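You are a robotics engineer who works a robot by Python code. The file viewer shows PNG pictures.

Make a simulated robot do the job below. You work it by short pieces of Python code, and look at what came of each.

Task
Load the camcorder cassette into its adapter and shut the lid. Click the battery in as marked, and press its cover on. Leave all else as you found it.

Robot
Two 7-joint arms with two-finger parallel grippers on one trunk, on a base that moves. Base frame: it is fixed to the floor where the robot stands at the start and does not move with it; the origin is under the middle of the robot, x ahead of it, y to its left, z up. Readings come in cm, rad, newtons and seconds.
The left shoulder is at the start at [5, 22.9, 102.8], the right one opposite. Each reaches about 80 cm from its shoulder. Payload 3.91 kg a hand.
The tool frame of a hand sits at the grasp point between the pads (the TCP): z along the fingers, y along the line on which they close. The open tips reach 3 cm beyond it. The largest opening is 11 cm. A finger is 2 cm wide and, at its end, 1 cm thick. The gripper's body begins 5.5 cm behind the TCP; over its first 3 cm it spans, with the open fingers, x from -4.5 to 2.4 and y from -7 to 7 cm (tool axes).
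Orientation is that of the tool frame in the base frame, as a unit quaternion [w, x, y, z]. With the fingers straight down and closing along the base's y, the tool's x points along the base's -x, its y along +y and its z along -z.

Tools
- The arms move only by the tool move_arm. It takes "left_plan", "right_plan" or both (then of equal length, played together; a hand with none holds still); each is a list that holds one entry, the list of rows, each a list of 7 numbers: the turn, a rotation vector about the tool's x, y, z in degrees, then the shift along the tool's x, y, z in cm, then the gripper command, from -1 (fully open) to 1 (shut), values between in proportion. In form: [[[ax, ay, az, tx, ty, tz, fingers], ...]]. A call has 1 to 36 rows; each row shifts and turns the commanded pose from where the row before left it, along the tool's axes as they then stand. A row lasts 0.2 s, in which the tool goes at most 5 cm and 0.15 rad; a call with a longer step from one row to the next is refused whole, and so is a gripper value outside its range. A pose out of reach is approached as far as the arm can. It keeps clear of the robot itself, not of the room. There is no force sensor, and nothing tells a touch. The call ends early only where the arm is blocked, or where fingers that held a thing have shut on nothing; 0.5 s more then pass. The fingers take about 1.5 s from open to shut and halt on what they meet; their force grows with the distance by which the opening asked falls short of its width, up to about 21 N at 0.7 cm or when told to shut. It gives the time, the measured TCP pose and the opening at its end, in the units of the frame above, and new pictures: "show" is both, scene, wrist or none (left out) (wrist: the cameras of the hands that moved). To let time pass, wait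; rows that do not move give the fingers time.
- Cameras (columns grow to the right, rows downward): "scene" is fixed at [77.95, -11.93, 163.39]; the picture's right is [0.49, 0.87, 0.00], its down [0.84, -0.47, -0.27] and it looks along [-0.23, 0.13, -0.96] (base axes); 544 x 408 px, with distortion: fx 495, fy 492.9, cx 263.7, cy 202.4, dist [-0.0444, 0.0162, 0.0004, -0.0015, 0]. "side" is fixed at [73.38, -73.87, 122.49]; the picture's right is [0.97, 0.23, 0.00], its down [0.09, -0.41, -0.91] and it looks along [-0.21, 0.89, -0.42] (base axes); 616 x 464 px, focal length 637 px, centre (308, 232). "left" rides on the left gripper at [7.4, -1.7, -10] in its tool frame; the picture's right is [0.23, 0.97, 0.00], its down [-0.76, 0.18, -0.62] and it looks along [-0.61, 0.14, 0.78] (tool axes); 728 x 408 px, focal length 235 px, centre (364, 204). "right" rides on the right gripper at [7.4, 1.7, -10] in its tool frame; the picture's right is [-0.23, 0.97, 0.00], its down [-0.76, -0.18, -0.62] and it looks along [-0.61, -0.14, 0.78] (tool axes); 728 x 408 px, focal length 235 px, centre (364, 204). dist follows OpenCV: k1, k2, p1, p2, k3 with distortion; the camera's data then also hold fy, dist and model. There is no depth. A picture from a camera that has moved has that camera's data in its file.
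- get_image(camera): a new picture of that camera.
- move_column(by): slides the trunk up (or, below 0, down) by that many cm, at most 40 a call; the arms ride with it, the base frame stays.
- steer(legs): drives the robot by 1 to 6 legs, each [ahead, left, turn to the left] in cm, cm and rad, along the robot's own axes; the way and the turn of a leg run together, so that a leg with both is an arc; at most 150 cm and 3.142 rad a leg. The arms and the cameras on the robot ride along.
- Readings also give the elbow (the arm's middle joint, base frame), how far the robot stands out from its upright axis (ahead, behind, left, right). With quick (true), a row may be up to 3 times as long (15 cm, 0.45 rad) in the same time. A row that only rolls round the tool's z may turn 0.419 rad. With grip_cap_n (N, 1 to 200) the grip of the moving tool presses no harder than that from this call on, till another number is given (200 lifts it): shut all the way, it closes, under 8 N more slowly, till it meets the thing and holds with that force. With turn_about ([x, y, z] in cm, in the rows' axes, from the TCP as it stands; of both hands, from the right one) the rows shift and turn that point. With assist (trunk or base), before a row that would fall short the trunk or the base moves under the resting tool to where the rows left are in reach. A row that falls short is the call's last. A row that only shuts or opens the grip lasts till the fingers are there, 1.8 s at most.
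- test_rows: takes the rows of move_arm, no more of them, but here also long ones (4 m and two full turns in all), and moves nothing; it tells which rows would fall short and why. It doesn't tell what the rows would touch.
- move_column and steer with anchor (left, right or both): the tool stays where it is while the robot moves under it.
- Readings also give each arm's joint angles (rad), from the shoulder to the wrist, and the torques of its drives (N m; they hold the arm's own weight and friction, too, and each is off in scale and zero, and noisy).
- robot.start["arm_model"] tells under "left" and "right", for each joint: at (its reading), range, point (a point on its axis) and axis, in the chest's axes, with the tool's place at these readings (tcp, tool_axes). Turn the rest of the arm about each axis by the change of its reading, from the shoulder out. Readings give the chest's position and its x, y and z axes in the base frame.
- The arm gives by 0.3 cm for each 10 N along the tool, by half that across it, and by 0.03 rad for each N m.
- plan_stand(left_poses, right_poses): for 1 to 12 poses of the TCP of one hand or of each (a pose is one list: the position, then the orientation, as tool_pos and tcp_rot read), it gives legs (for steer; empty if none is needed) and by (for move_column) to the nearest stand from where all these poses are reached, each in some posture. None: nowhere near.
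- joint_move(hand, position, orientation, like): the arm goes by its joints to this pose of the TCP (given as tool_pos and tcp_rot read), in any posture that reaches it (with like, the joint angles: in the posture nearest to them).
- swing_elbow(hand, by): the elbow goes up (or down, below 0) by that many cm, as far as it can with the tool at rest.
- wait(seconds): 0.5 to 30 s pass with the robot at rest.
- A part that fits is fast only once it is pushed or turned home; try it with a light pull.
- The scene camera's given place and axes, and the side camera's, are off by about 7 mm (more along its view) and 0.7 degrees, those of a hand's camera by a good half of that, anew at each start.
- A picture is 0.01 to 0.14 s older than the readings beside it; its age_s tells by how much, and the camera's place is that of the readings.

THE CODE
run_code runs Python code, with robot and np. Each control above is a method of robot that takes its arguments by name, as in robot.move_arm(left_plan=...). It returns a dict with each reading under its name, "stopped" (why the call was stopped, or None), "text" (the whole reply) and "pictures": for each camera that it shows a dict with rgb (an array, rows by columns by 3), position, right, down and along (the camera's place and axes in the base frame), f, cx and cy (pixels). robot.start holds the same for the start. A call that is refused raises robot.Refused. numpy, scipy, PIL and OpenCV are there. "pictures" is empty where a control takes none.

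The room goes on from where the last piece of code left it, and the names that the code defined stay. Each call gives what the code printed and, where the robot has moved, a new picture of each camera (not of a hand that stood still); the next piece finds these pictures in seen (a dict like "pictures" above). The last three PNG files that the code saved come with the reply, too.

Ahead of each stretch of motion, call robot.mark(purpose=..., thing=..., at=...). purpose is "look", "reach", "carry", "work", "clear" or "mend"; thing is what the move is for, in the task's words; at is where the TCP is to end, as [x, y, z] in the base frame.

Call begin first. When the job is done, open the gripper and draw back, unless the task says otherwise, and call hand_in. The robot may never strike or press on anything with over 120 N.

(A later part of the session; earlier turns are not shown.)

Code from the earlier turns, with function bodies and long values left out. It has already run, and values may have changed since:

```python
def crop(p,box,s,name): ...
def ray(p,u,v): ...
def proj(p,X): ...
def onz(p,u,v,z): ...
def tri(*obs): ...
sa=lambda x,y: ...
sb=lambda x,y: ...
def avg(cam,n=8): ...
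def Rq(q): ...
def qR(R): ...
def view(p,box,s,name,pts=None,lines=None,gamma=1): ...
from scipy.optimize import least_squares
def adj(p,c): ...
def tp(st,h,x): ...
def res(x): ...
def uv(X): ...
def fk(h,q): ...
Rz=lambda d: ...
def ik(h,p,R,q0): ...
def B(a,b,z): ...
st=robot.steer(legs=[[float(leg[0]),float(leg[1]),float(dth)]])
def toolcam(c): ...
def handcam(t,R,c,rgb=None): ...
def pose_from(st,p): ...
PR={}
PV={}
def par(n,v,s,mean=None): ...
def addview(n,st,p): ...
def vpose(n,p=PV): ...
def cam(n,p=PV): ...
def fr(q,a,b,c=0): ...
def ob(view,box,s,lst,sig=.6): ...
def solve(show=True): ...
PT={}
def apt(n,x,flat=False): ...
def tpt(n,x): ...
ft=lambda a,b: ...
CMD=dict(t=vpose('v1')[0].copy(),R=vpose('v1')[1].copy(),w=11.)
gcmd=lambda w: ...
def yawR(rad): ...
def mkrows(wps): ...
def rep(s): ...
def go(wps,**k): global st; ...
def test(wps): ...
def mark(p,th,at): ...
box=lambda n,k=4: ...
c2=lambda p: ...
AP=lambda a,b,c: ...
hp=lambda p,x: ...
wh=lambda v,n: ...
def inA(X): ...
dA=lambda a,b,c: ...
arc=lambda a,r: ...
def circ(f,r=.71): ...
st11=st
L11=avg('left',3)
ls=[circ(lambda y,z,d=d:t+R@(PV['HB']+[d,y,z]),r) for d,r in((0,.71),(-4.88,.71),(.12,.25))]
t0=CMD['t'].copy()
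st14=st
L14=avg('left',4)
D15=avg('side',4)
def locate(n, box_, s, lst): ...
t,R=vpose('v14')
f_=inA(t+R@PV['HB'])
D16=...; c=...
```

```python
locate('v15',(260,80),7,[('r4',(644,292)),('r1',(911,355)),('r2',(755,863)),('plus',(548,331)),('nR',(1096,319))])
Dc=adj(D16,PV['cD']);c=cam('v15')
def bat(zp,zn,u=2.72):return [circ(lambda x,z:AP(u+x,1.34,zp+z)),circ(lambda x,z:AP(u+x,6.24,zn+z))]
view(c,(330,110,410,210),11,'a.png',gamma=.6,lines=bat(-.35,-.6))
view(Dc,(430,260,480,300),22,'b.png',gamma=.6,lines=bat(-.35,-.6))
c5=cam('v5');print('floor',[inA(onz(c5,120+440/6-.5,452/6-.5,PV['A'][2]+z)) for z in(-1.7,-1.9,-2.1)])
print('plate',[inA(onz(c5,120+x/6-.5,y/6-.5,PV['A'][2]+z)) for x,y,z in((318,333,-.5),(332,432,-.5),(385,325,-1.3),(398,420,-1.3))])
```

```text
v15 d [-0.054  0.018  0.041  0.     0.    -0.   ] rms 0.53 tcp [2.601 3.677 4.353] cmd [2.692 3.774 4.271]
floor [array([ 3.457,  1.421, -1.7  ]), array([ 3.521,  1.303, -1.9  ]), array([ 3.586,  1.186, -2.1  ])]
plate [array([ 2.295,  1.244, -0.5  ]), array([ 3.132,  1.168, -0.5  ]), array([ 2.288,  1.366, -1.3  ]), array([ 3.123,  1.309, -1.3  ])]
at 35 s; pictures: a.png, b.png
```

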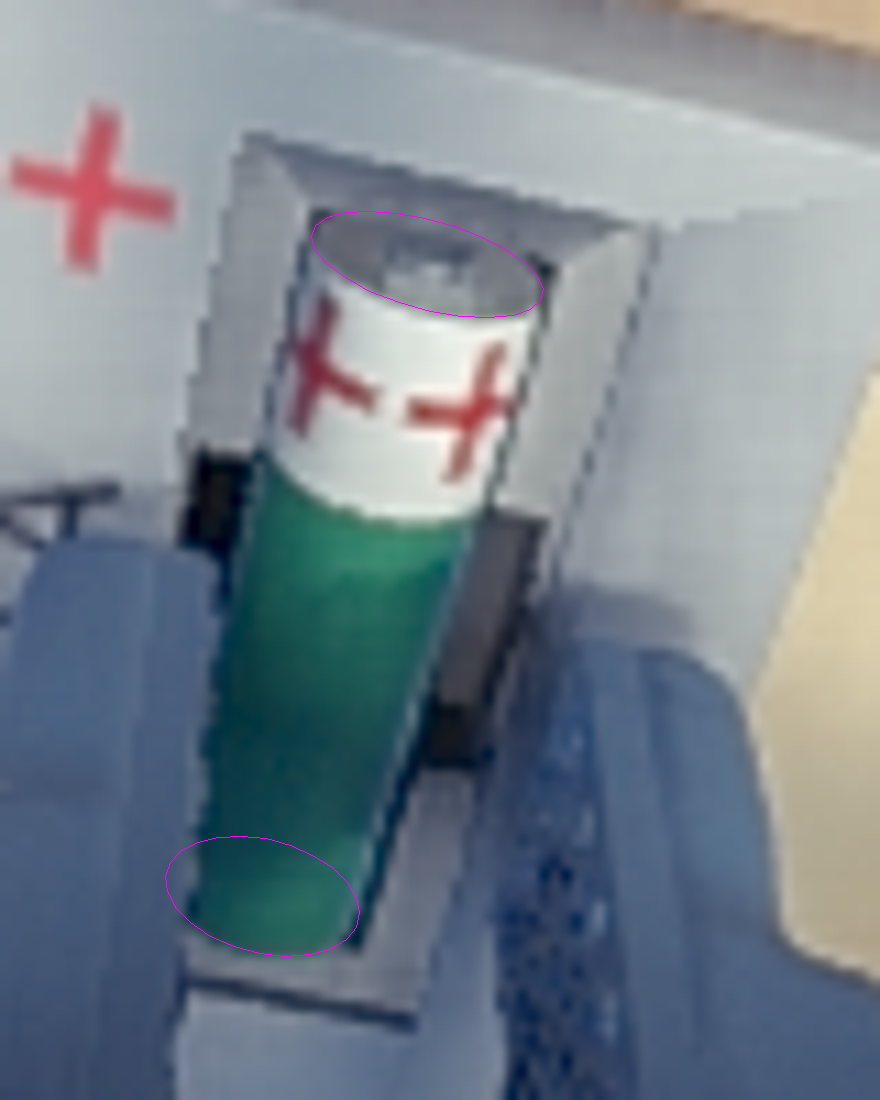

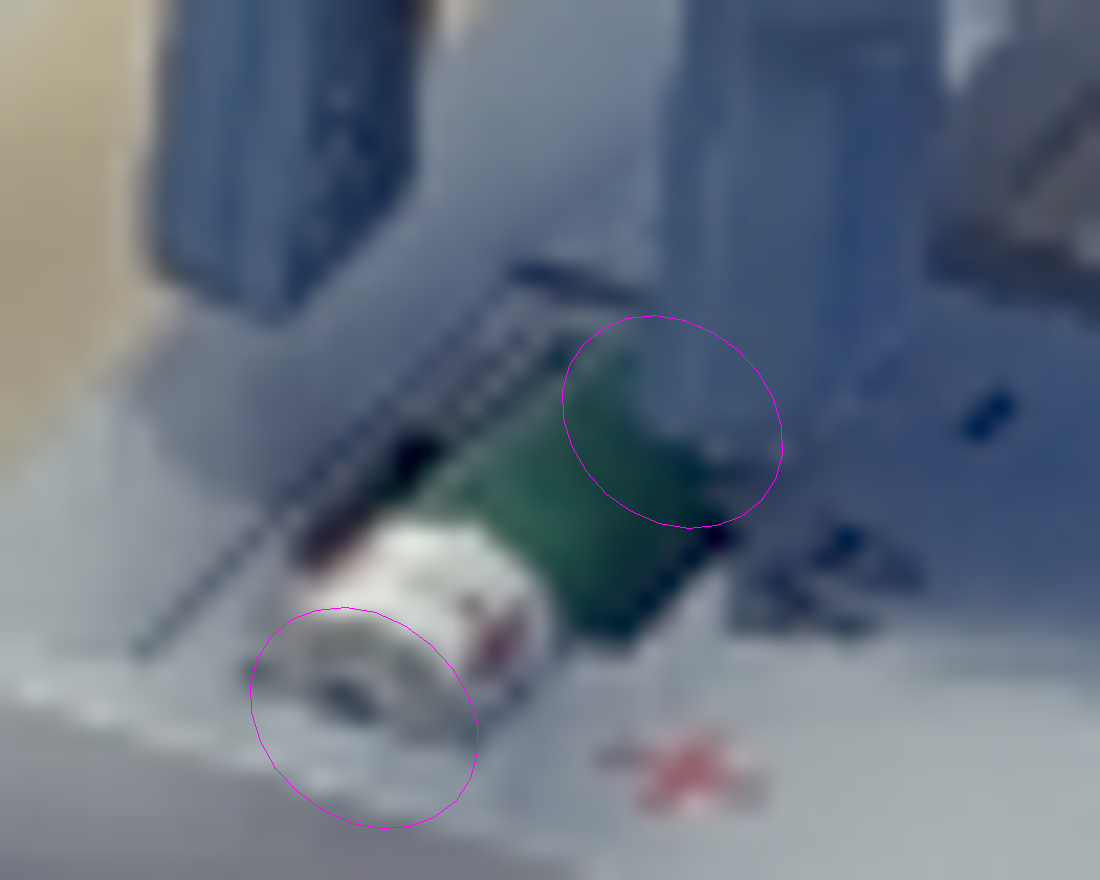

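```python
t0=CMD['t'].copy()
mark('work','battery',AP(2.72,3.75,2.65))
go([(t0+dA(.1,.06,-.4),None,0,.2),(t0+dA(.1,.06,-1.0),None,None,.3),(t0+dA(.1,.06,-2.15),None,None,.2)],grip_cap_n=200)
st16=st;L16=avg('left',4);D17=avg('side',4);addview('v16',st16,L16);c=cam('v16');print(inA(vpose('v16')[0]))
view(c,(260,80,460,240),7,'a.png',gamma=.6)
view(D17,(420,250,500,320),12,'c.png',gamma=.7)
```

```text
11 rows
stopped None t 36.9 pos [76.63, 1.96, 84.32] err [-0.06 -0.22  0.51] rot err deg [-0.03 -0.16 -0.03] grip 0.0
 q [1.443, 1.203, -1.405, 2.04, 1.55, -1.63, 2.41] tau [5.71, -0.18, 2.56, 1.12, -0.03, 0.13, -0.02] chest [28.7, -11.58, 102.72]
[2.832 3.68  2.666]
at 37 s; pictures: scene, left, side, a.png, c.png
```

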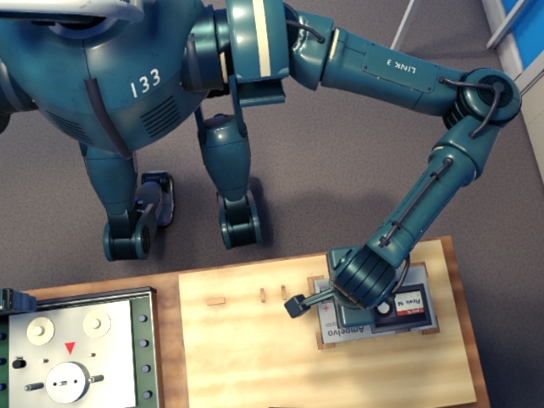

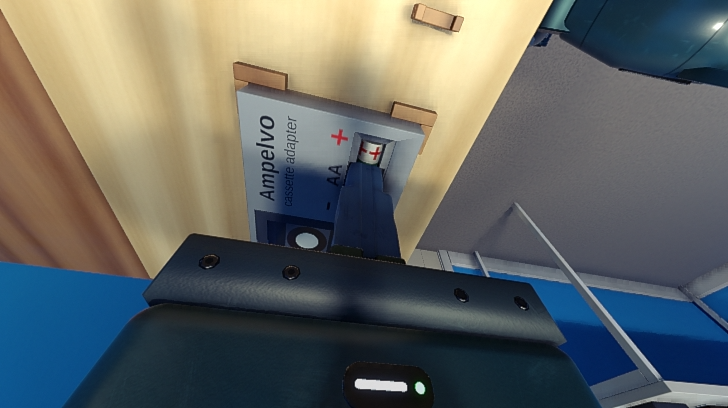

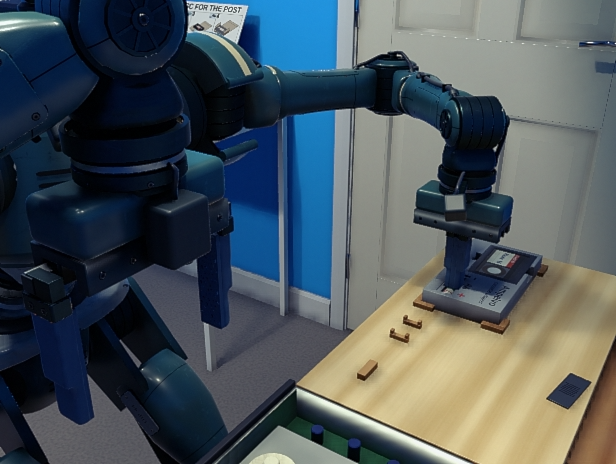

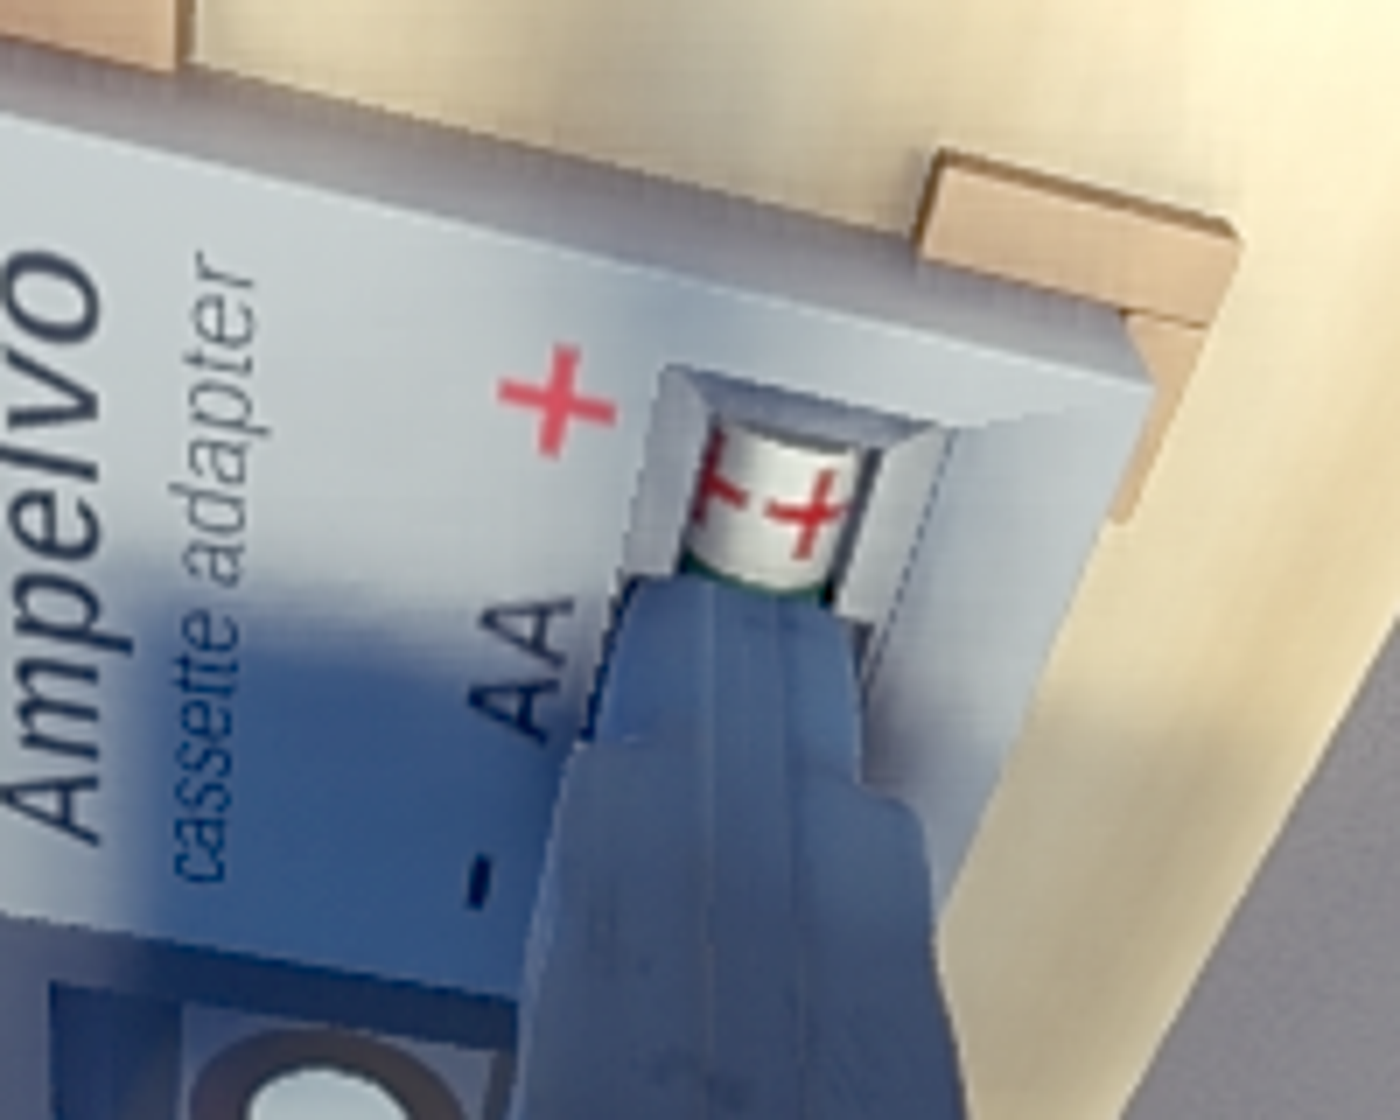

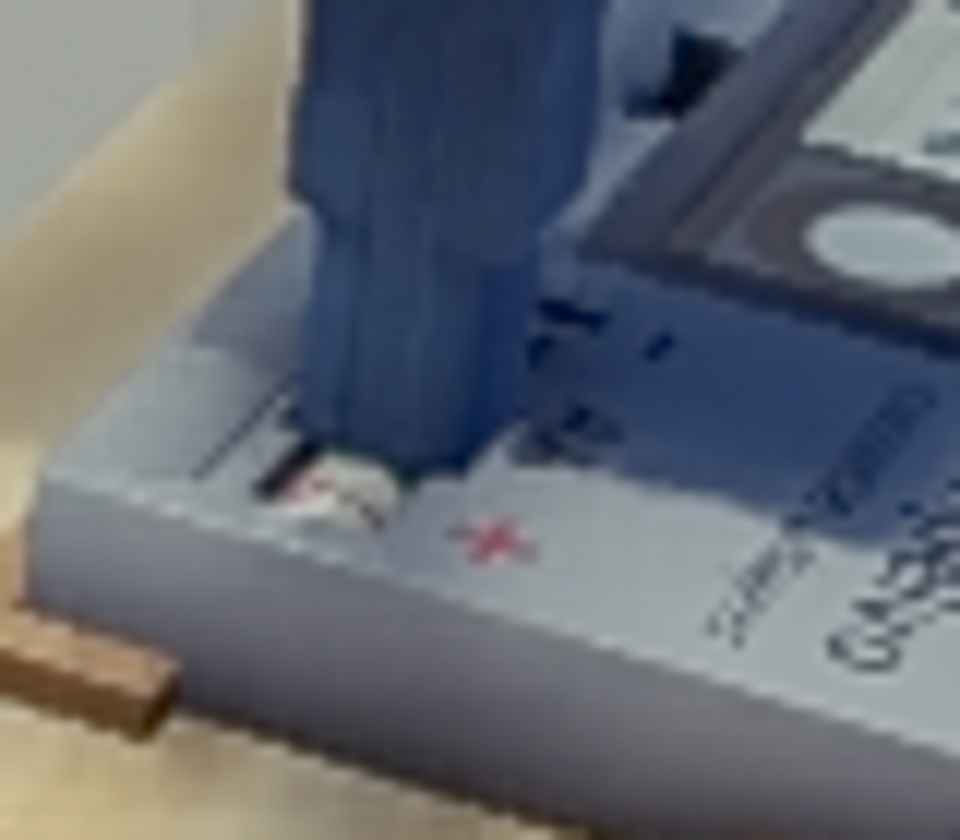

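```python
t0=CMD['t'].copy()
mark('clear','battery',t0+[0,0,3])
go([(t0+[0,0,1.3],None,0,.7),(t0+[0,0,3],None,3.6,.9)])
st17=st;L17=avg('left',4);D18=avg('side',4);addview('v17',st17,L17);c=cam('v17')
view(c,(260,80,460,240),7,'a.png',gamma=.6)
view(adj(D18,PV['cD']),(430,260,480,300),22,'b.png',gamma=.6,lines=bat(-1.07,-1.07))
```

```text
4 rows
stopped None t 38.2 pos [76.77, 2.11, 86.85] err [ 0.08 -0.07  0.04] rot err deg [-0.09 -0.06 -0.12] grip 3.59
 q [1.485, 1.199, -1.367, 2.037, 1.597, -1.691, 2.414] tau [10.39, 0.07, 5.56, 1.57, 0.12, -0.32, 0.04] chest [28.76, -11.36, 102.73]
at 38 s; pictures: scene, left, side, a.png, b.png
```

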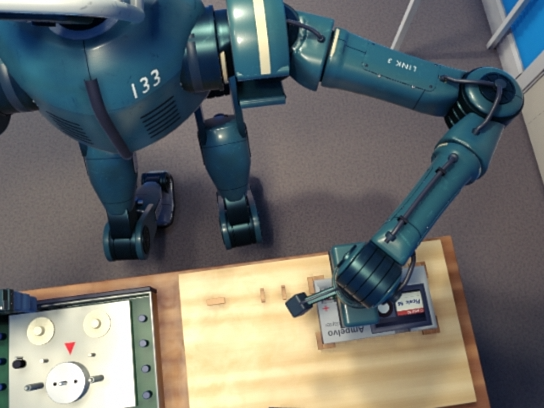

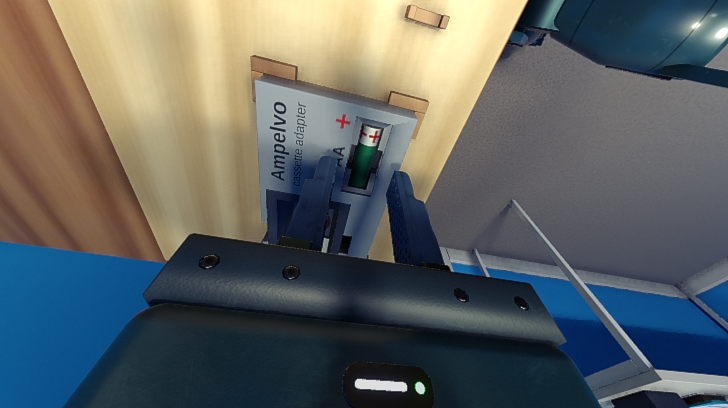

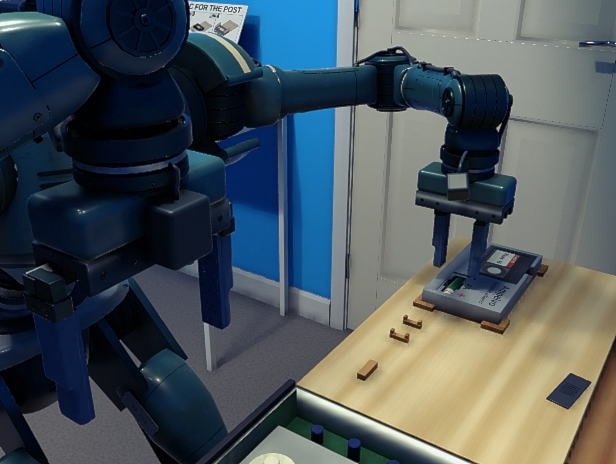

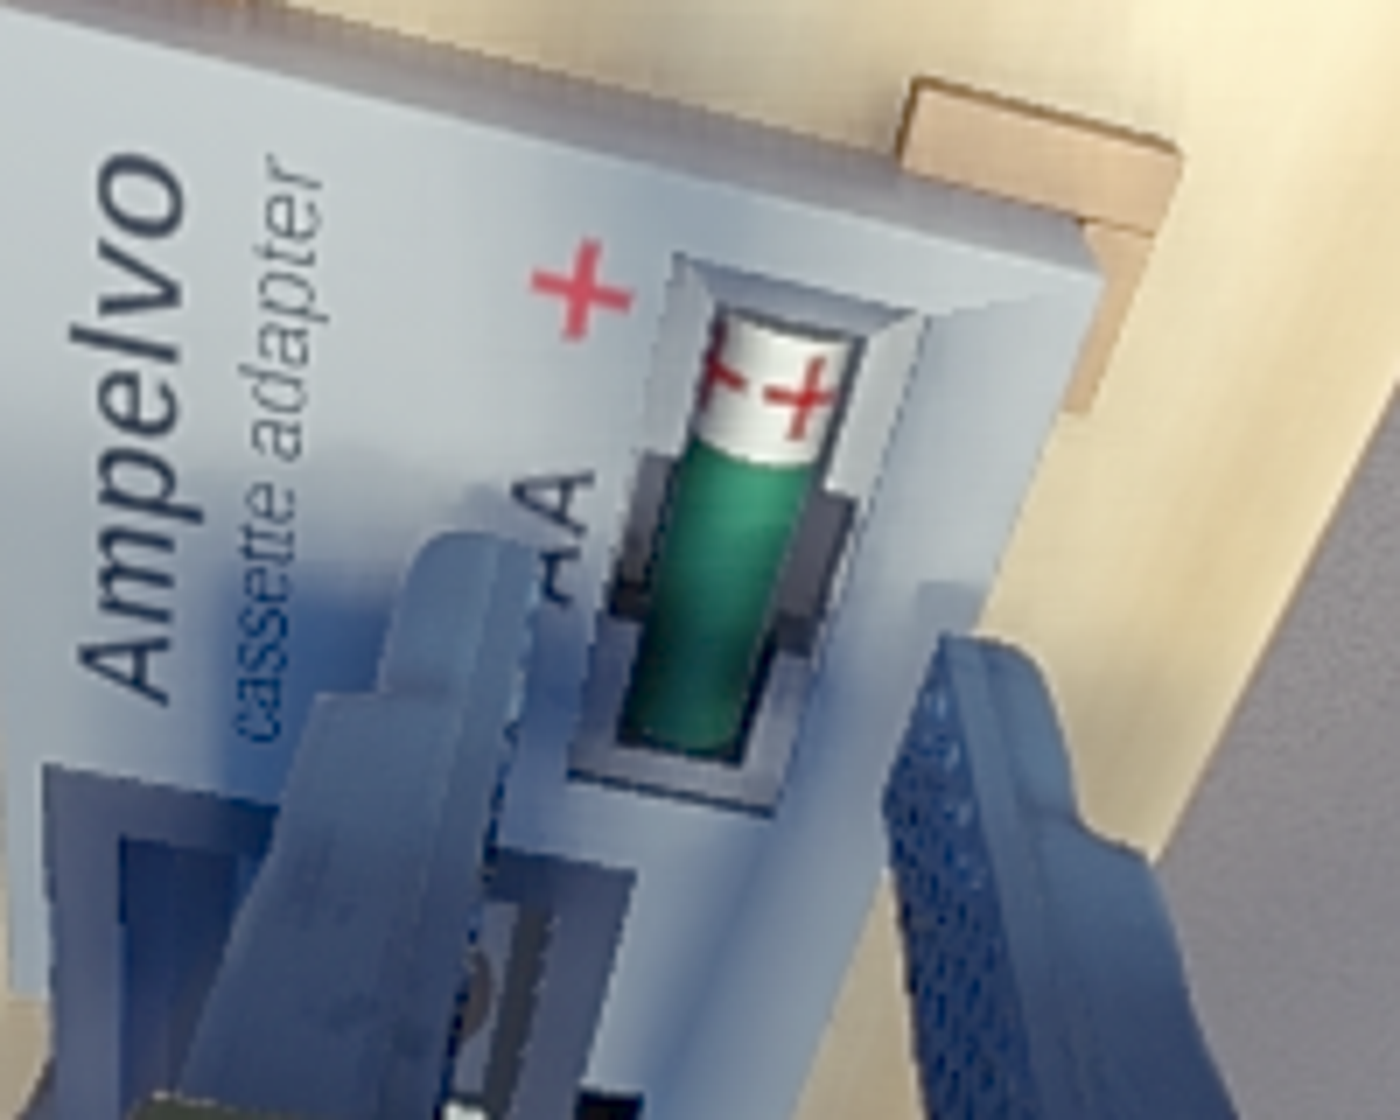

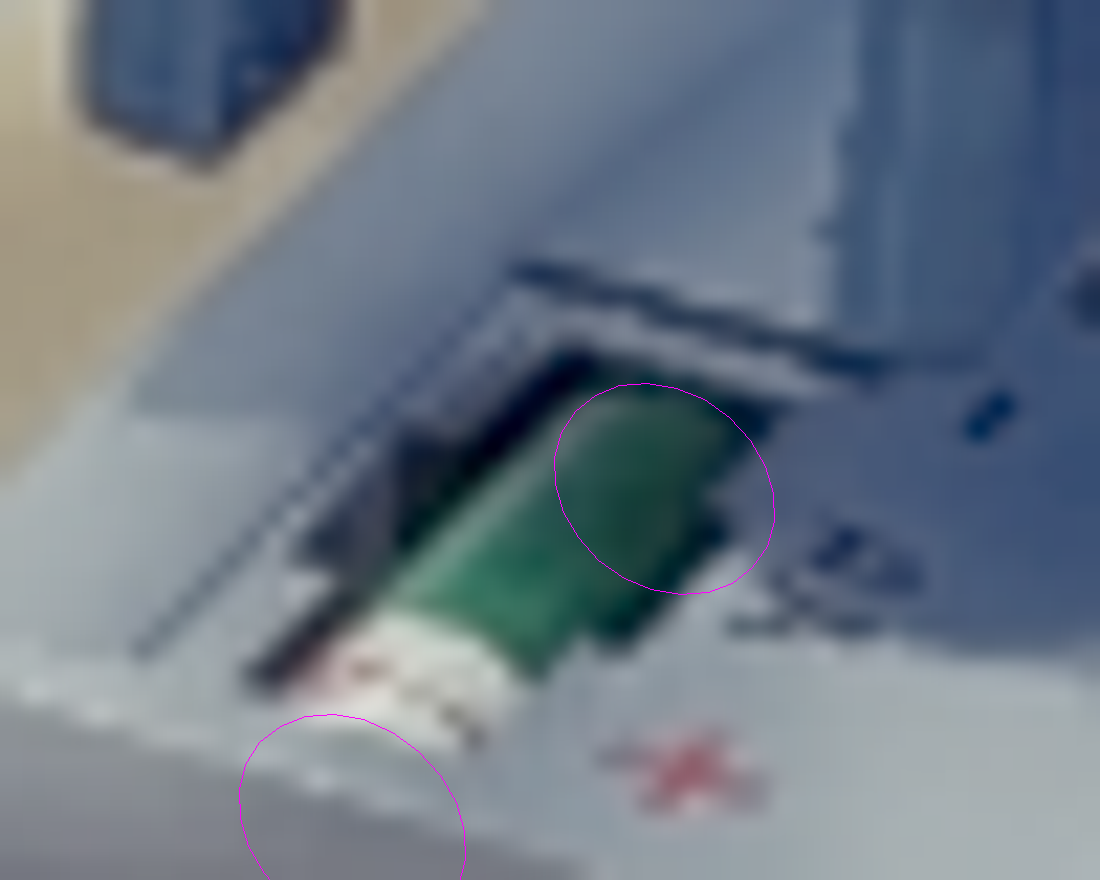

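```python
ob('v17',(260,80),7,[('r4',(675,251)),('r1',(931,314)),('r2',(774,820)),('r3',(564,780)),('w3',(615,742)),('w2',(742,767)),('w1',(868,338)),('w4',(714,302)),('plus',(581,290)),('nR',(1105,277)),('lr1',(638,869))],.4)
solve(False)
for k in['A','rec','well','ledge','K','Kdim']:print(k,PV[k])
K=PV['K'];ka=inA(K[:3]);print(ka)
Rk=yawR(K[3]+np.pi/2)
mark('reach','battery cover',K[:3]+[0,0,2.82])
w=[(AP(13.5,-3,5),yawR(K[3]+np.pi/2+.05),3.8,2.8),(AP(ka[0]-.7,ka[1]+.45,3.2),Rk,None,2.2),(K[:3]+[0,0,4],None,None,1)]
test(w);go(w)
st18=st;L18=avg('left',4);D19=avg('side',4);addview('v18',st18,L18);c=cam('v18')
view(c,(290,100,440,230),9,'a.png',gamma=.7)
view(adj(D19,PV['cD']),(530,340,610,420),12,'b.png',gamma=.7,lines=[box('k')])
```

```text
A [72.712 -0.39  81.685 -0.371]
rec [1.478 3.946 0.691 6.757]
well [1.96  3.472 1.164 6.32 ]
ledge [-0.168 -0.288]
K [ 89.081 -14.627  79.374  -0.545]
Kdim [1.169 2.971]
[20.421 -7.324 -2.311]
every row is in reach
11 rows
stopped None t 40.8 pos [89.03, -14.68, 83.32] err [-0.05 -0.05 -0.05] rot err deg [-0.36 -0.07 -0.08] grip 3.59
 q [1.501, 0.531, -1.459, 1.223, 1.489, -1.616, 2.089] tau [16.04, -0.05, 5.22, 1.94, 0.05, -0.15, 0.04] chest [28.81, -11.43, 102.65]
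at 41 s; pictures: scene, left, side, a.png, b.png
```

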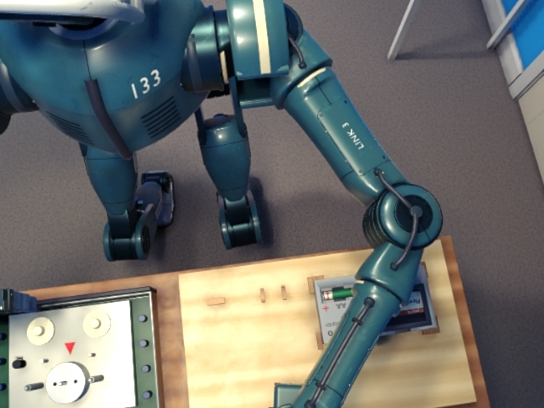

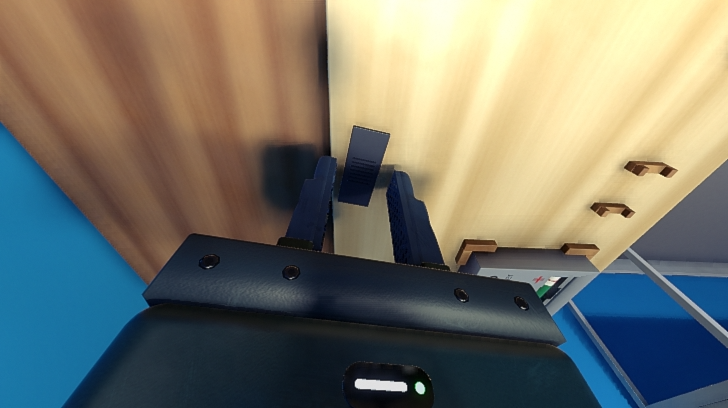

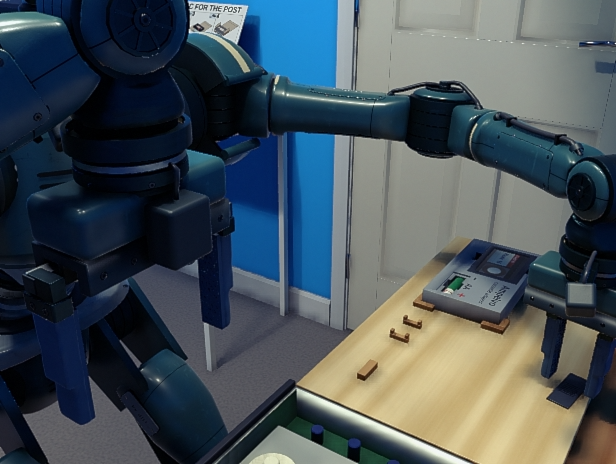

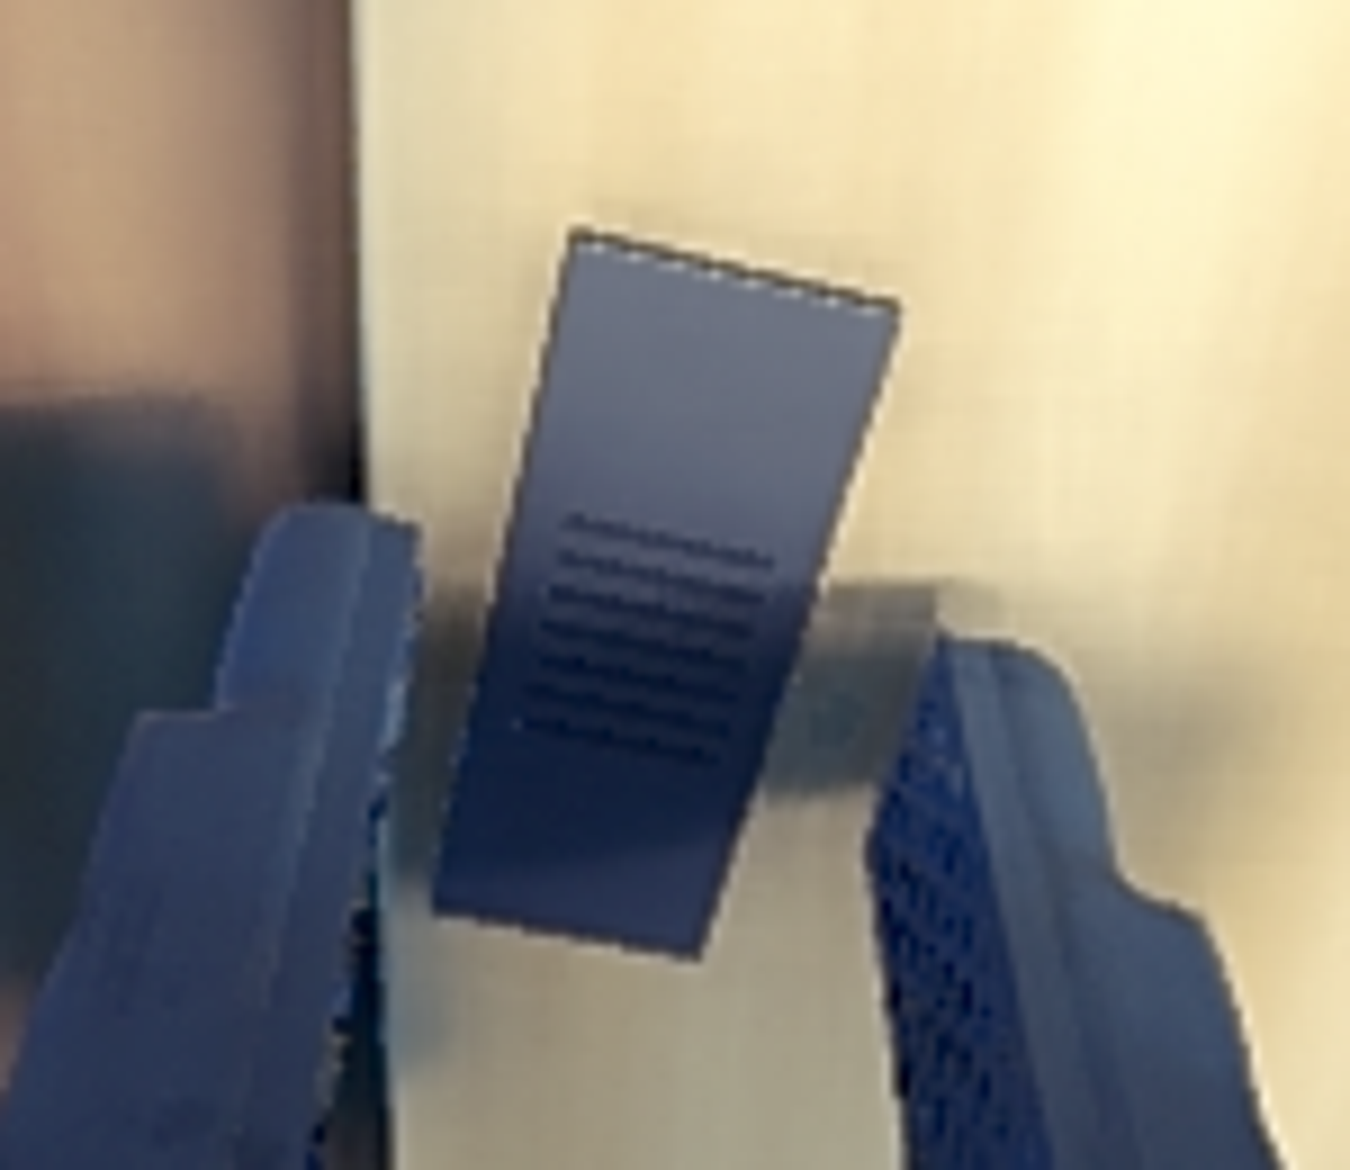

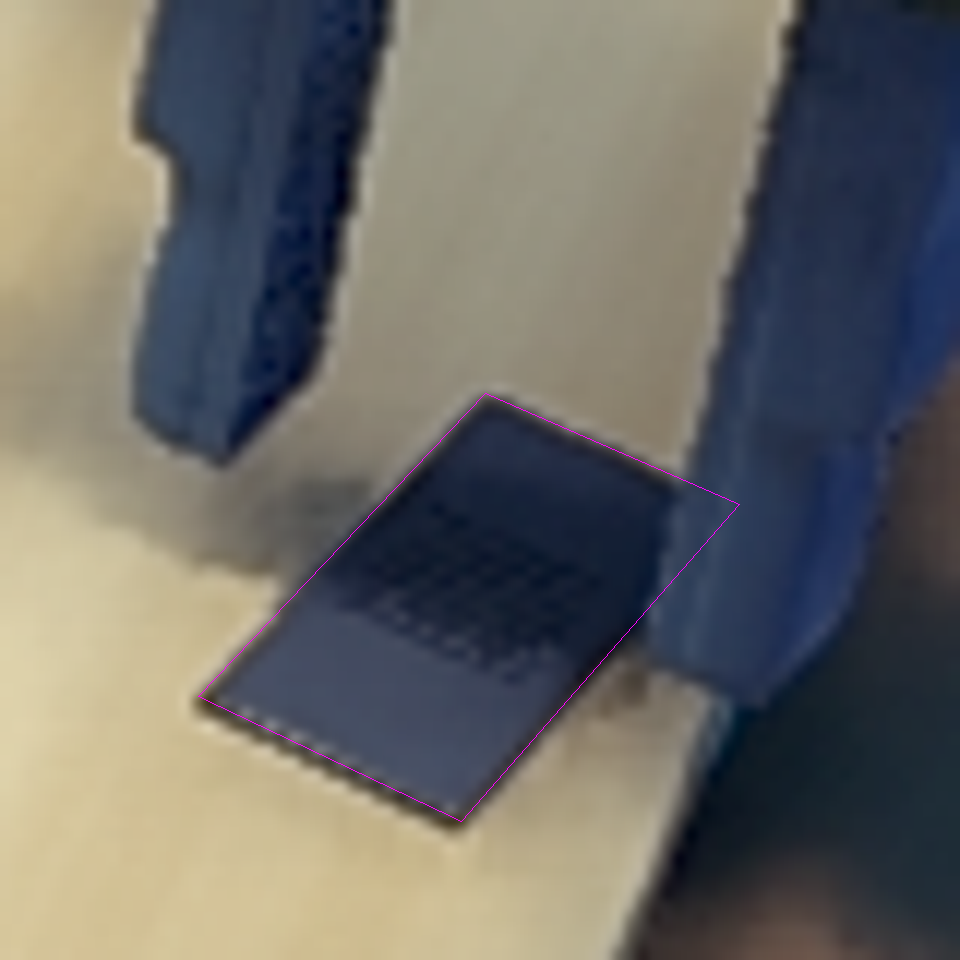

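```python
par('Kt',[.2],.15)
for i,(a,b) in enumerate([(-1,-1),(-1,1),(1,1),(1,-1)]):
    PT['kb%d'%(i+1)]=lambda p,a=a,b=b:fr(p['K'],a*p['Kdim'][0],b*p['Kdim'][1],-p['Kt'][0])
ob('v18',(290,100),9,[('k4',(568,238)),('k1',(905,313)),('k2',(700,965)),('k3',(430,913)),('kb4',(571,225)),('kb1',(903,301))],.35)
ob('v3',(460,90),9,[('kb1',(121,796)),('kb2',(802,131))],.35)
ob('v4',(110,190),10,[('kb1',(150,130)),('kb2',(781,294))],.5)
ob('D',(530,340),12,[(tpt('v18',[.97,1.85,3]),(226,468)),(tpt('v18',[-.97,1.85,3]),(324,368)),(tpt('v18',[.97,-1.85,3]),(648,662))],.6)
solve(False)
for k in['A','K','Kdim','Kt','dv18','C','Cdim']:print(k,PV[k])
t,R=vpose('v18');print('cover in tool',R.T@(PV['K'][:3]-t),[R.T@(PT['k%d'%i](PV)-t) for i in(1,2,3,4)])
```

```text
A [72.721 -0.391 81.668 -0.371]
K [ 89.103 -14.638  79.366  -0.545]
Kdim [1.18  2.979]
Kt [0.168]
dv18 [-0.064  0.019 -0.012  0.     0.     0.   ]
C [78.027 -9.027 81.159 -0.188]
Cdim [4.522 2.858 1.901]
cover in tool [-0.12  -0.058  3.981] [array([2.862, 1.114, 3.989]), array([-3.095,  1.13 ,  3.962]), array([-3.102, -1.229,  3.973]), array([ 2.856, -1.246,  4.   ])]
at 41 s; pictures: none, as the robot has not moved
```

```python
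t1=CMD['t']+CMD['R']@[-.11,-.05,1.19]
go([(t1,None,3.0,.4)])
go([(None,None,0,1)],grip_cap_n=7)
st19=st;L19=avg('left',3)
if 2.1<st['left_grip_width']<2.6:
    mark('carry','battery cover',AP(2.71,3.72,3.05))
    go([(CMD['t']+[0,0,.5],None,None,.5),(CMD['t']+dA(-.4,.25,2),None,None,.9)])
st20=st;L20=avg('left',4);D20=avg('side',4);addview('v20',st20,L20)
view(L19,(290,100,440,240),7,'a.png',gamma=.7)
view(L20,(290,100,440,240),7,'b.png',gamma=.7)
view(D20,(530,340,610,420),12,'c.png',gamma=.7)
```

```text
3 rows
stopped None t 41.8 pos [89.27, -14.61, 82.28] err [ 0.09 -0.05  0.1 ] rot err deg [-0.36 -0.07 -0.08] grip 3.01
 q [1.48, 0.531, -1.461, 1.218, 1.477, -1.597, 2.084] tau [15.13, -0.81, 5.04, 1.49, 0.04, -0.18, -0.01] chest [28.81, -11.43, 102.65]
1 rows
stopped None t 42.7 pos [89.28, -14.64, 82.27] err [ 0.1  -0.08  0.09] rot err deg [-0.06  0.1  -0.18] grip 2.36
 q [1.482, 0.525, -1.463, 1.21, 1.477, -1.602, 2.082] tau [16.41, -0.32, 4.9, 1.97, 0.11, -0.3, 0.05] chest [28.81, -11.42, 102.64]
3 rows
stopped None t 43.7 pos [88.85, -14.39, 83.95] err [-0.05 -0.21 -0.23] rot err deg [-0.06  0.1  -0.18] grip 2.35
 q [1.506, 0.541, -1.445, 1.237, 1.491, -1.639, 2.093] tau [16.68, -0.42, 5.35, 2.08, 0.14, -0.29, 0.05] chest [28.81, -11.43, 102.65]
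at 44 s; pictures: scene, left, side, a.png, b.png, c.png
```

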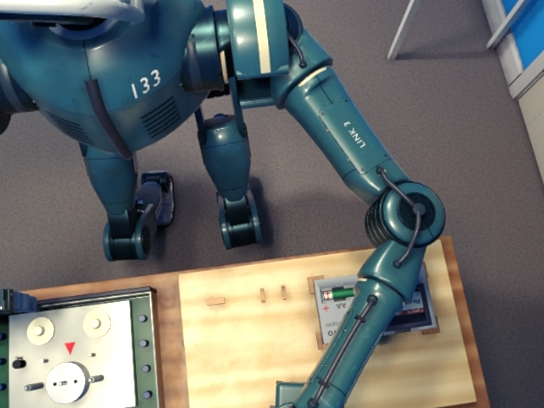

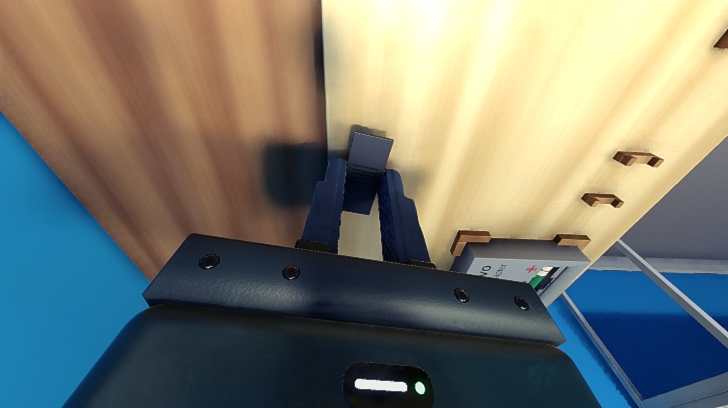

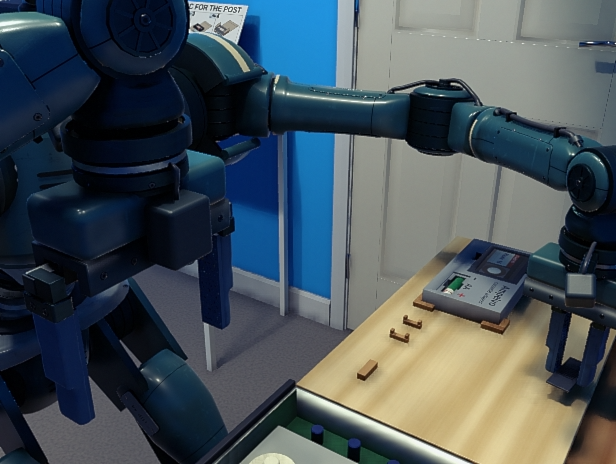

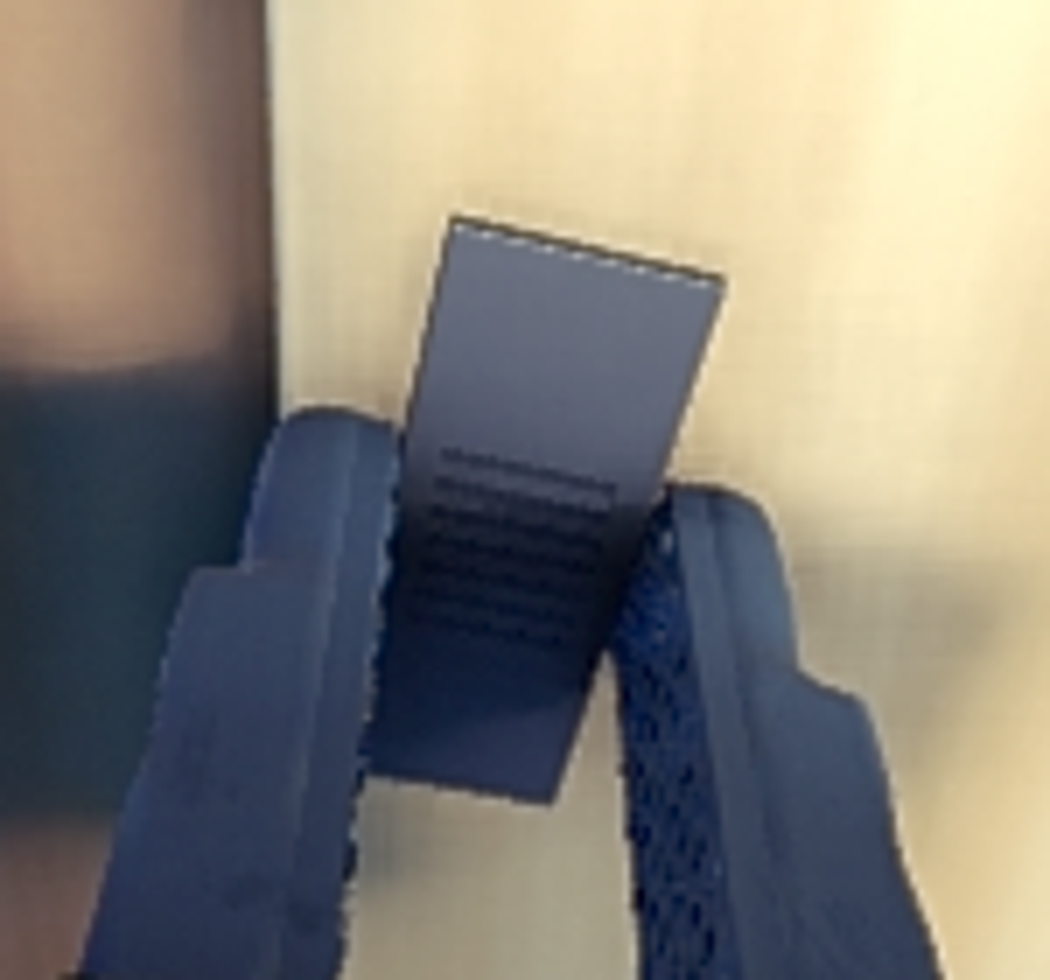

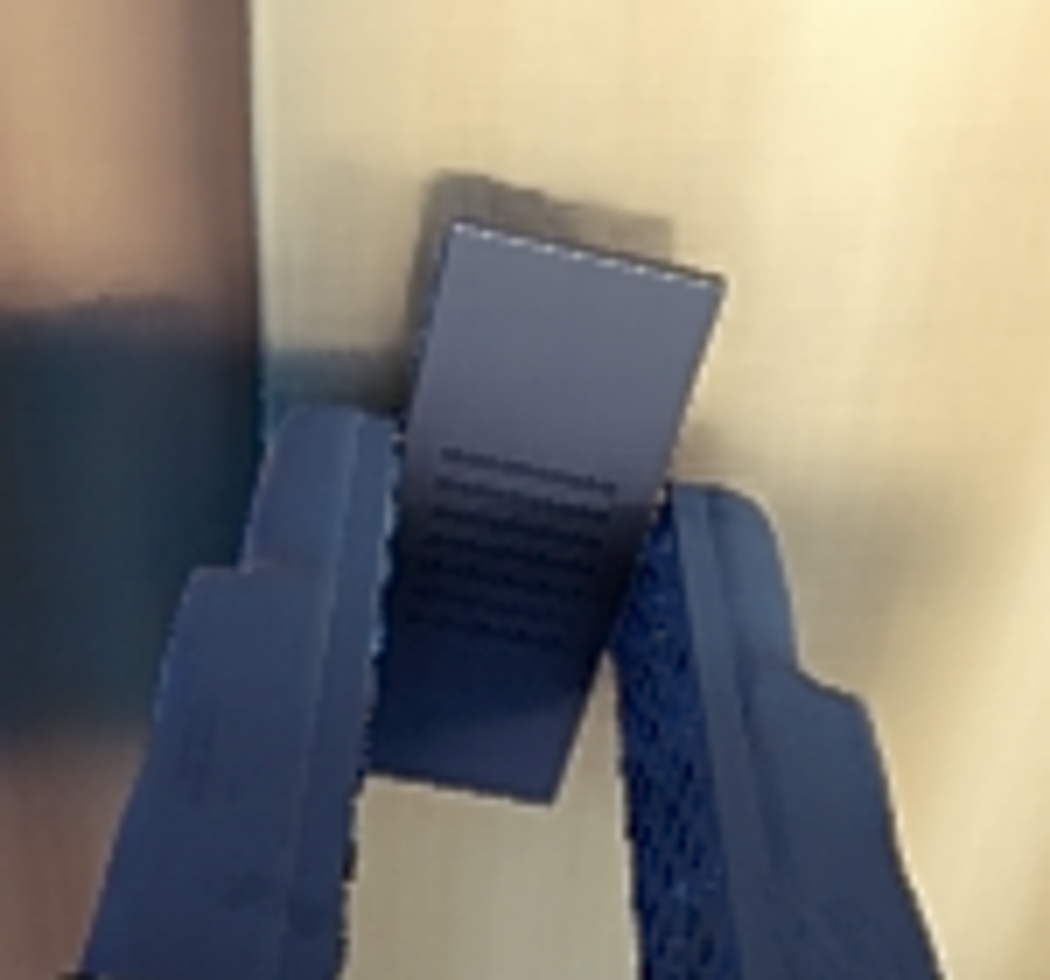

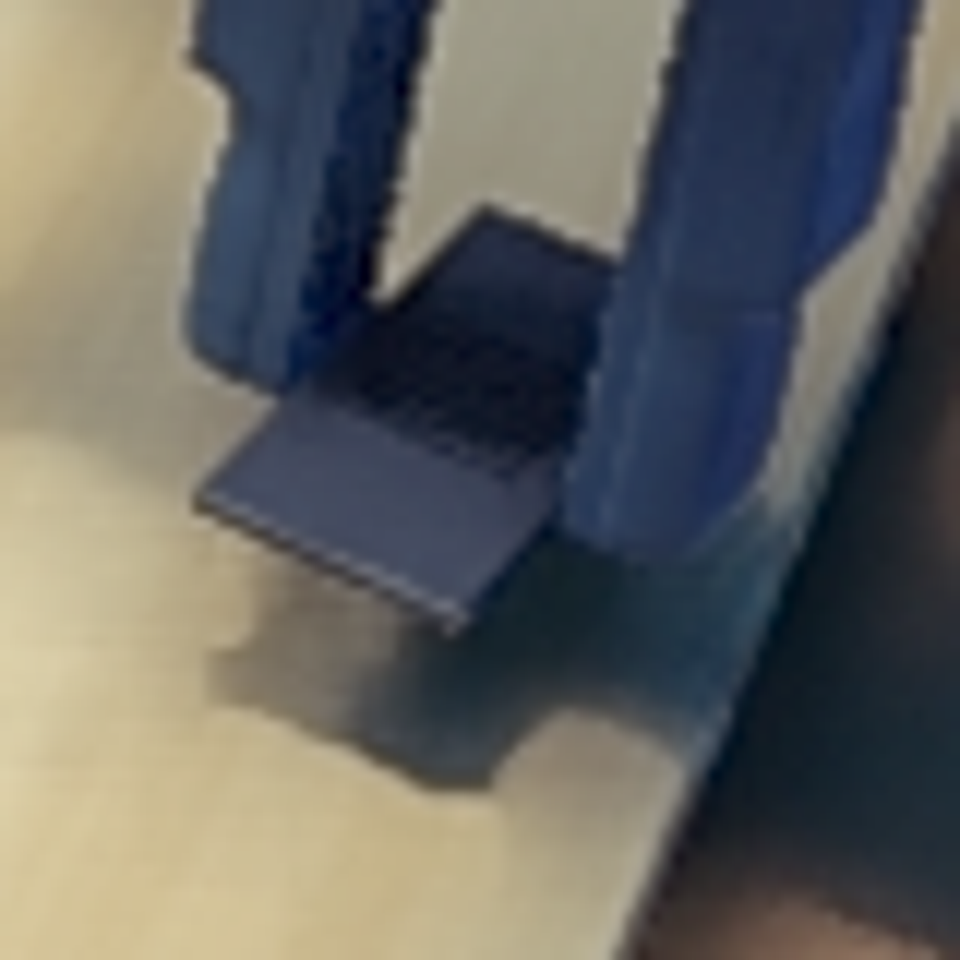

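```python
a3=PV['A'][3];Rp=yawR(a3+np.pi/2)
go([(AP(17.5,-5.5,4.3),yawR(a3+np.pi/2-.15),None,1.8),(AP(13,-2.7,5.1),yawR(a3+np.pi/2-.1),None,2.2),(AP(3.8,3.1,4.8),Rp,None,2.2),(AP(2.7,3.8,3.85),None,None,.8)])
st21=st;L21=avg('left',6);D21=avg('side',4);addview('v21',st21,L21);c=cam('v21')
view(c,(310,100,440,230),9,'a.png',gamma=.7)
view(D21,(420,250,500,320),12,'c.png',gamma=.7)
```

```text
13 rows
stopped None t 46.5 pos [76.65, 2.04, 85.45] err [ 0.04 -0.13 -0.07] rot err deg [ 0.03 -0.25 -0.18] grip 2.35
 q [1.44, 1.201, -1.37, 2.047, 1.56, -1.662, 2.417] tau [9.76, 0.18, 5.46, 1.38, 0.02, -0.16, 0.04] chest [28.83, -11.39, 103.01]
at 47 s; pictures: scene, left, side, a.png, c.png
```

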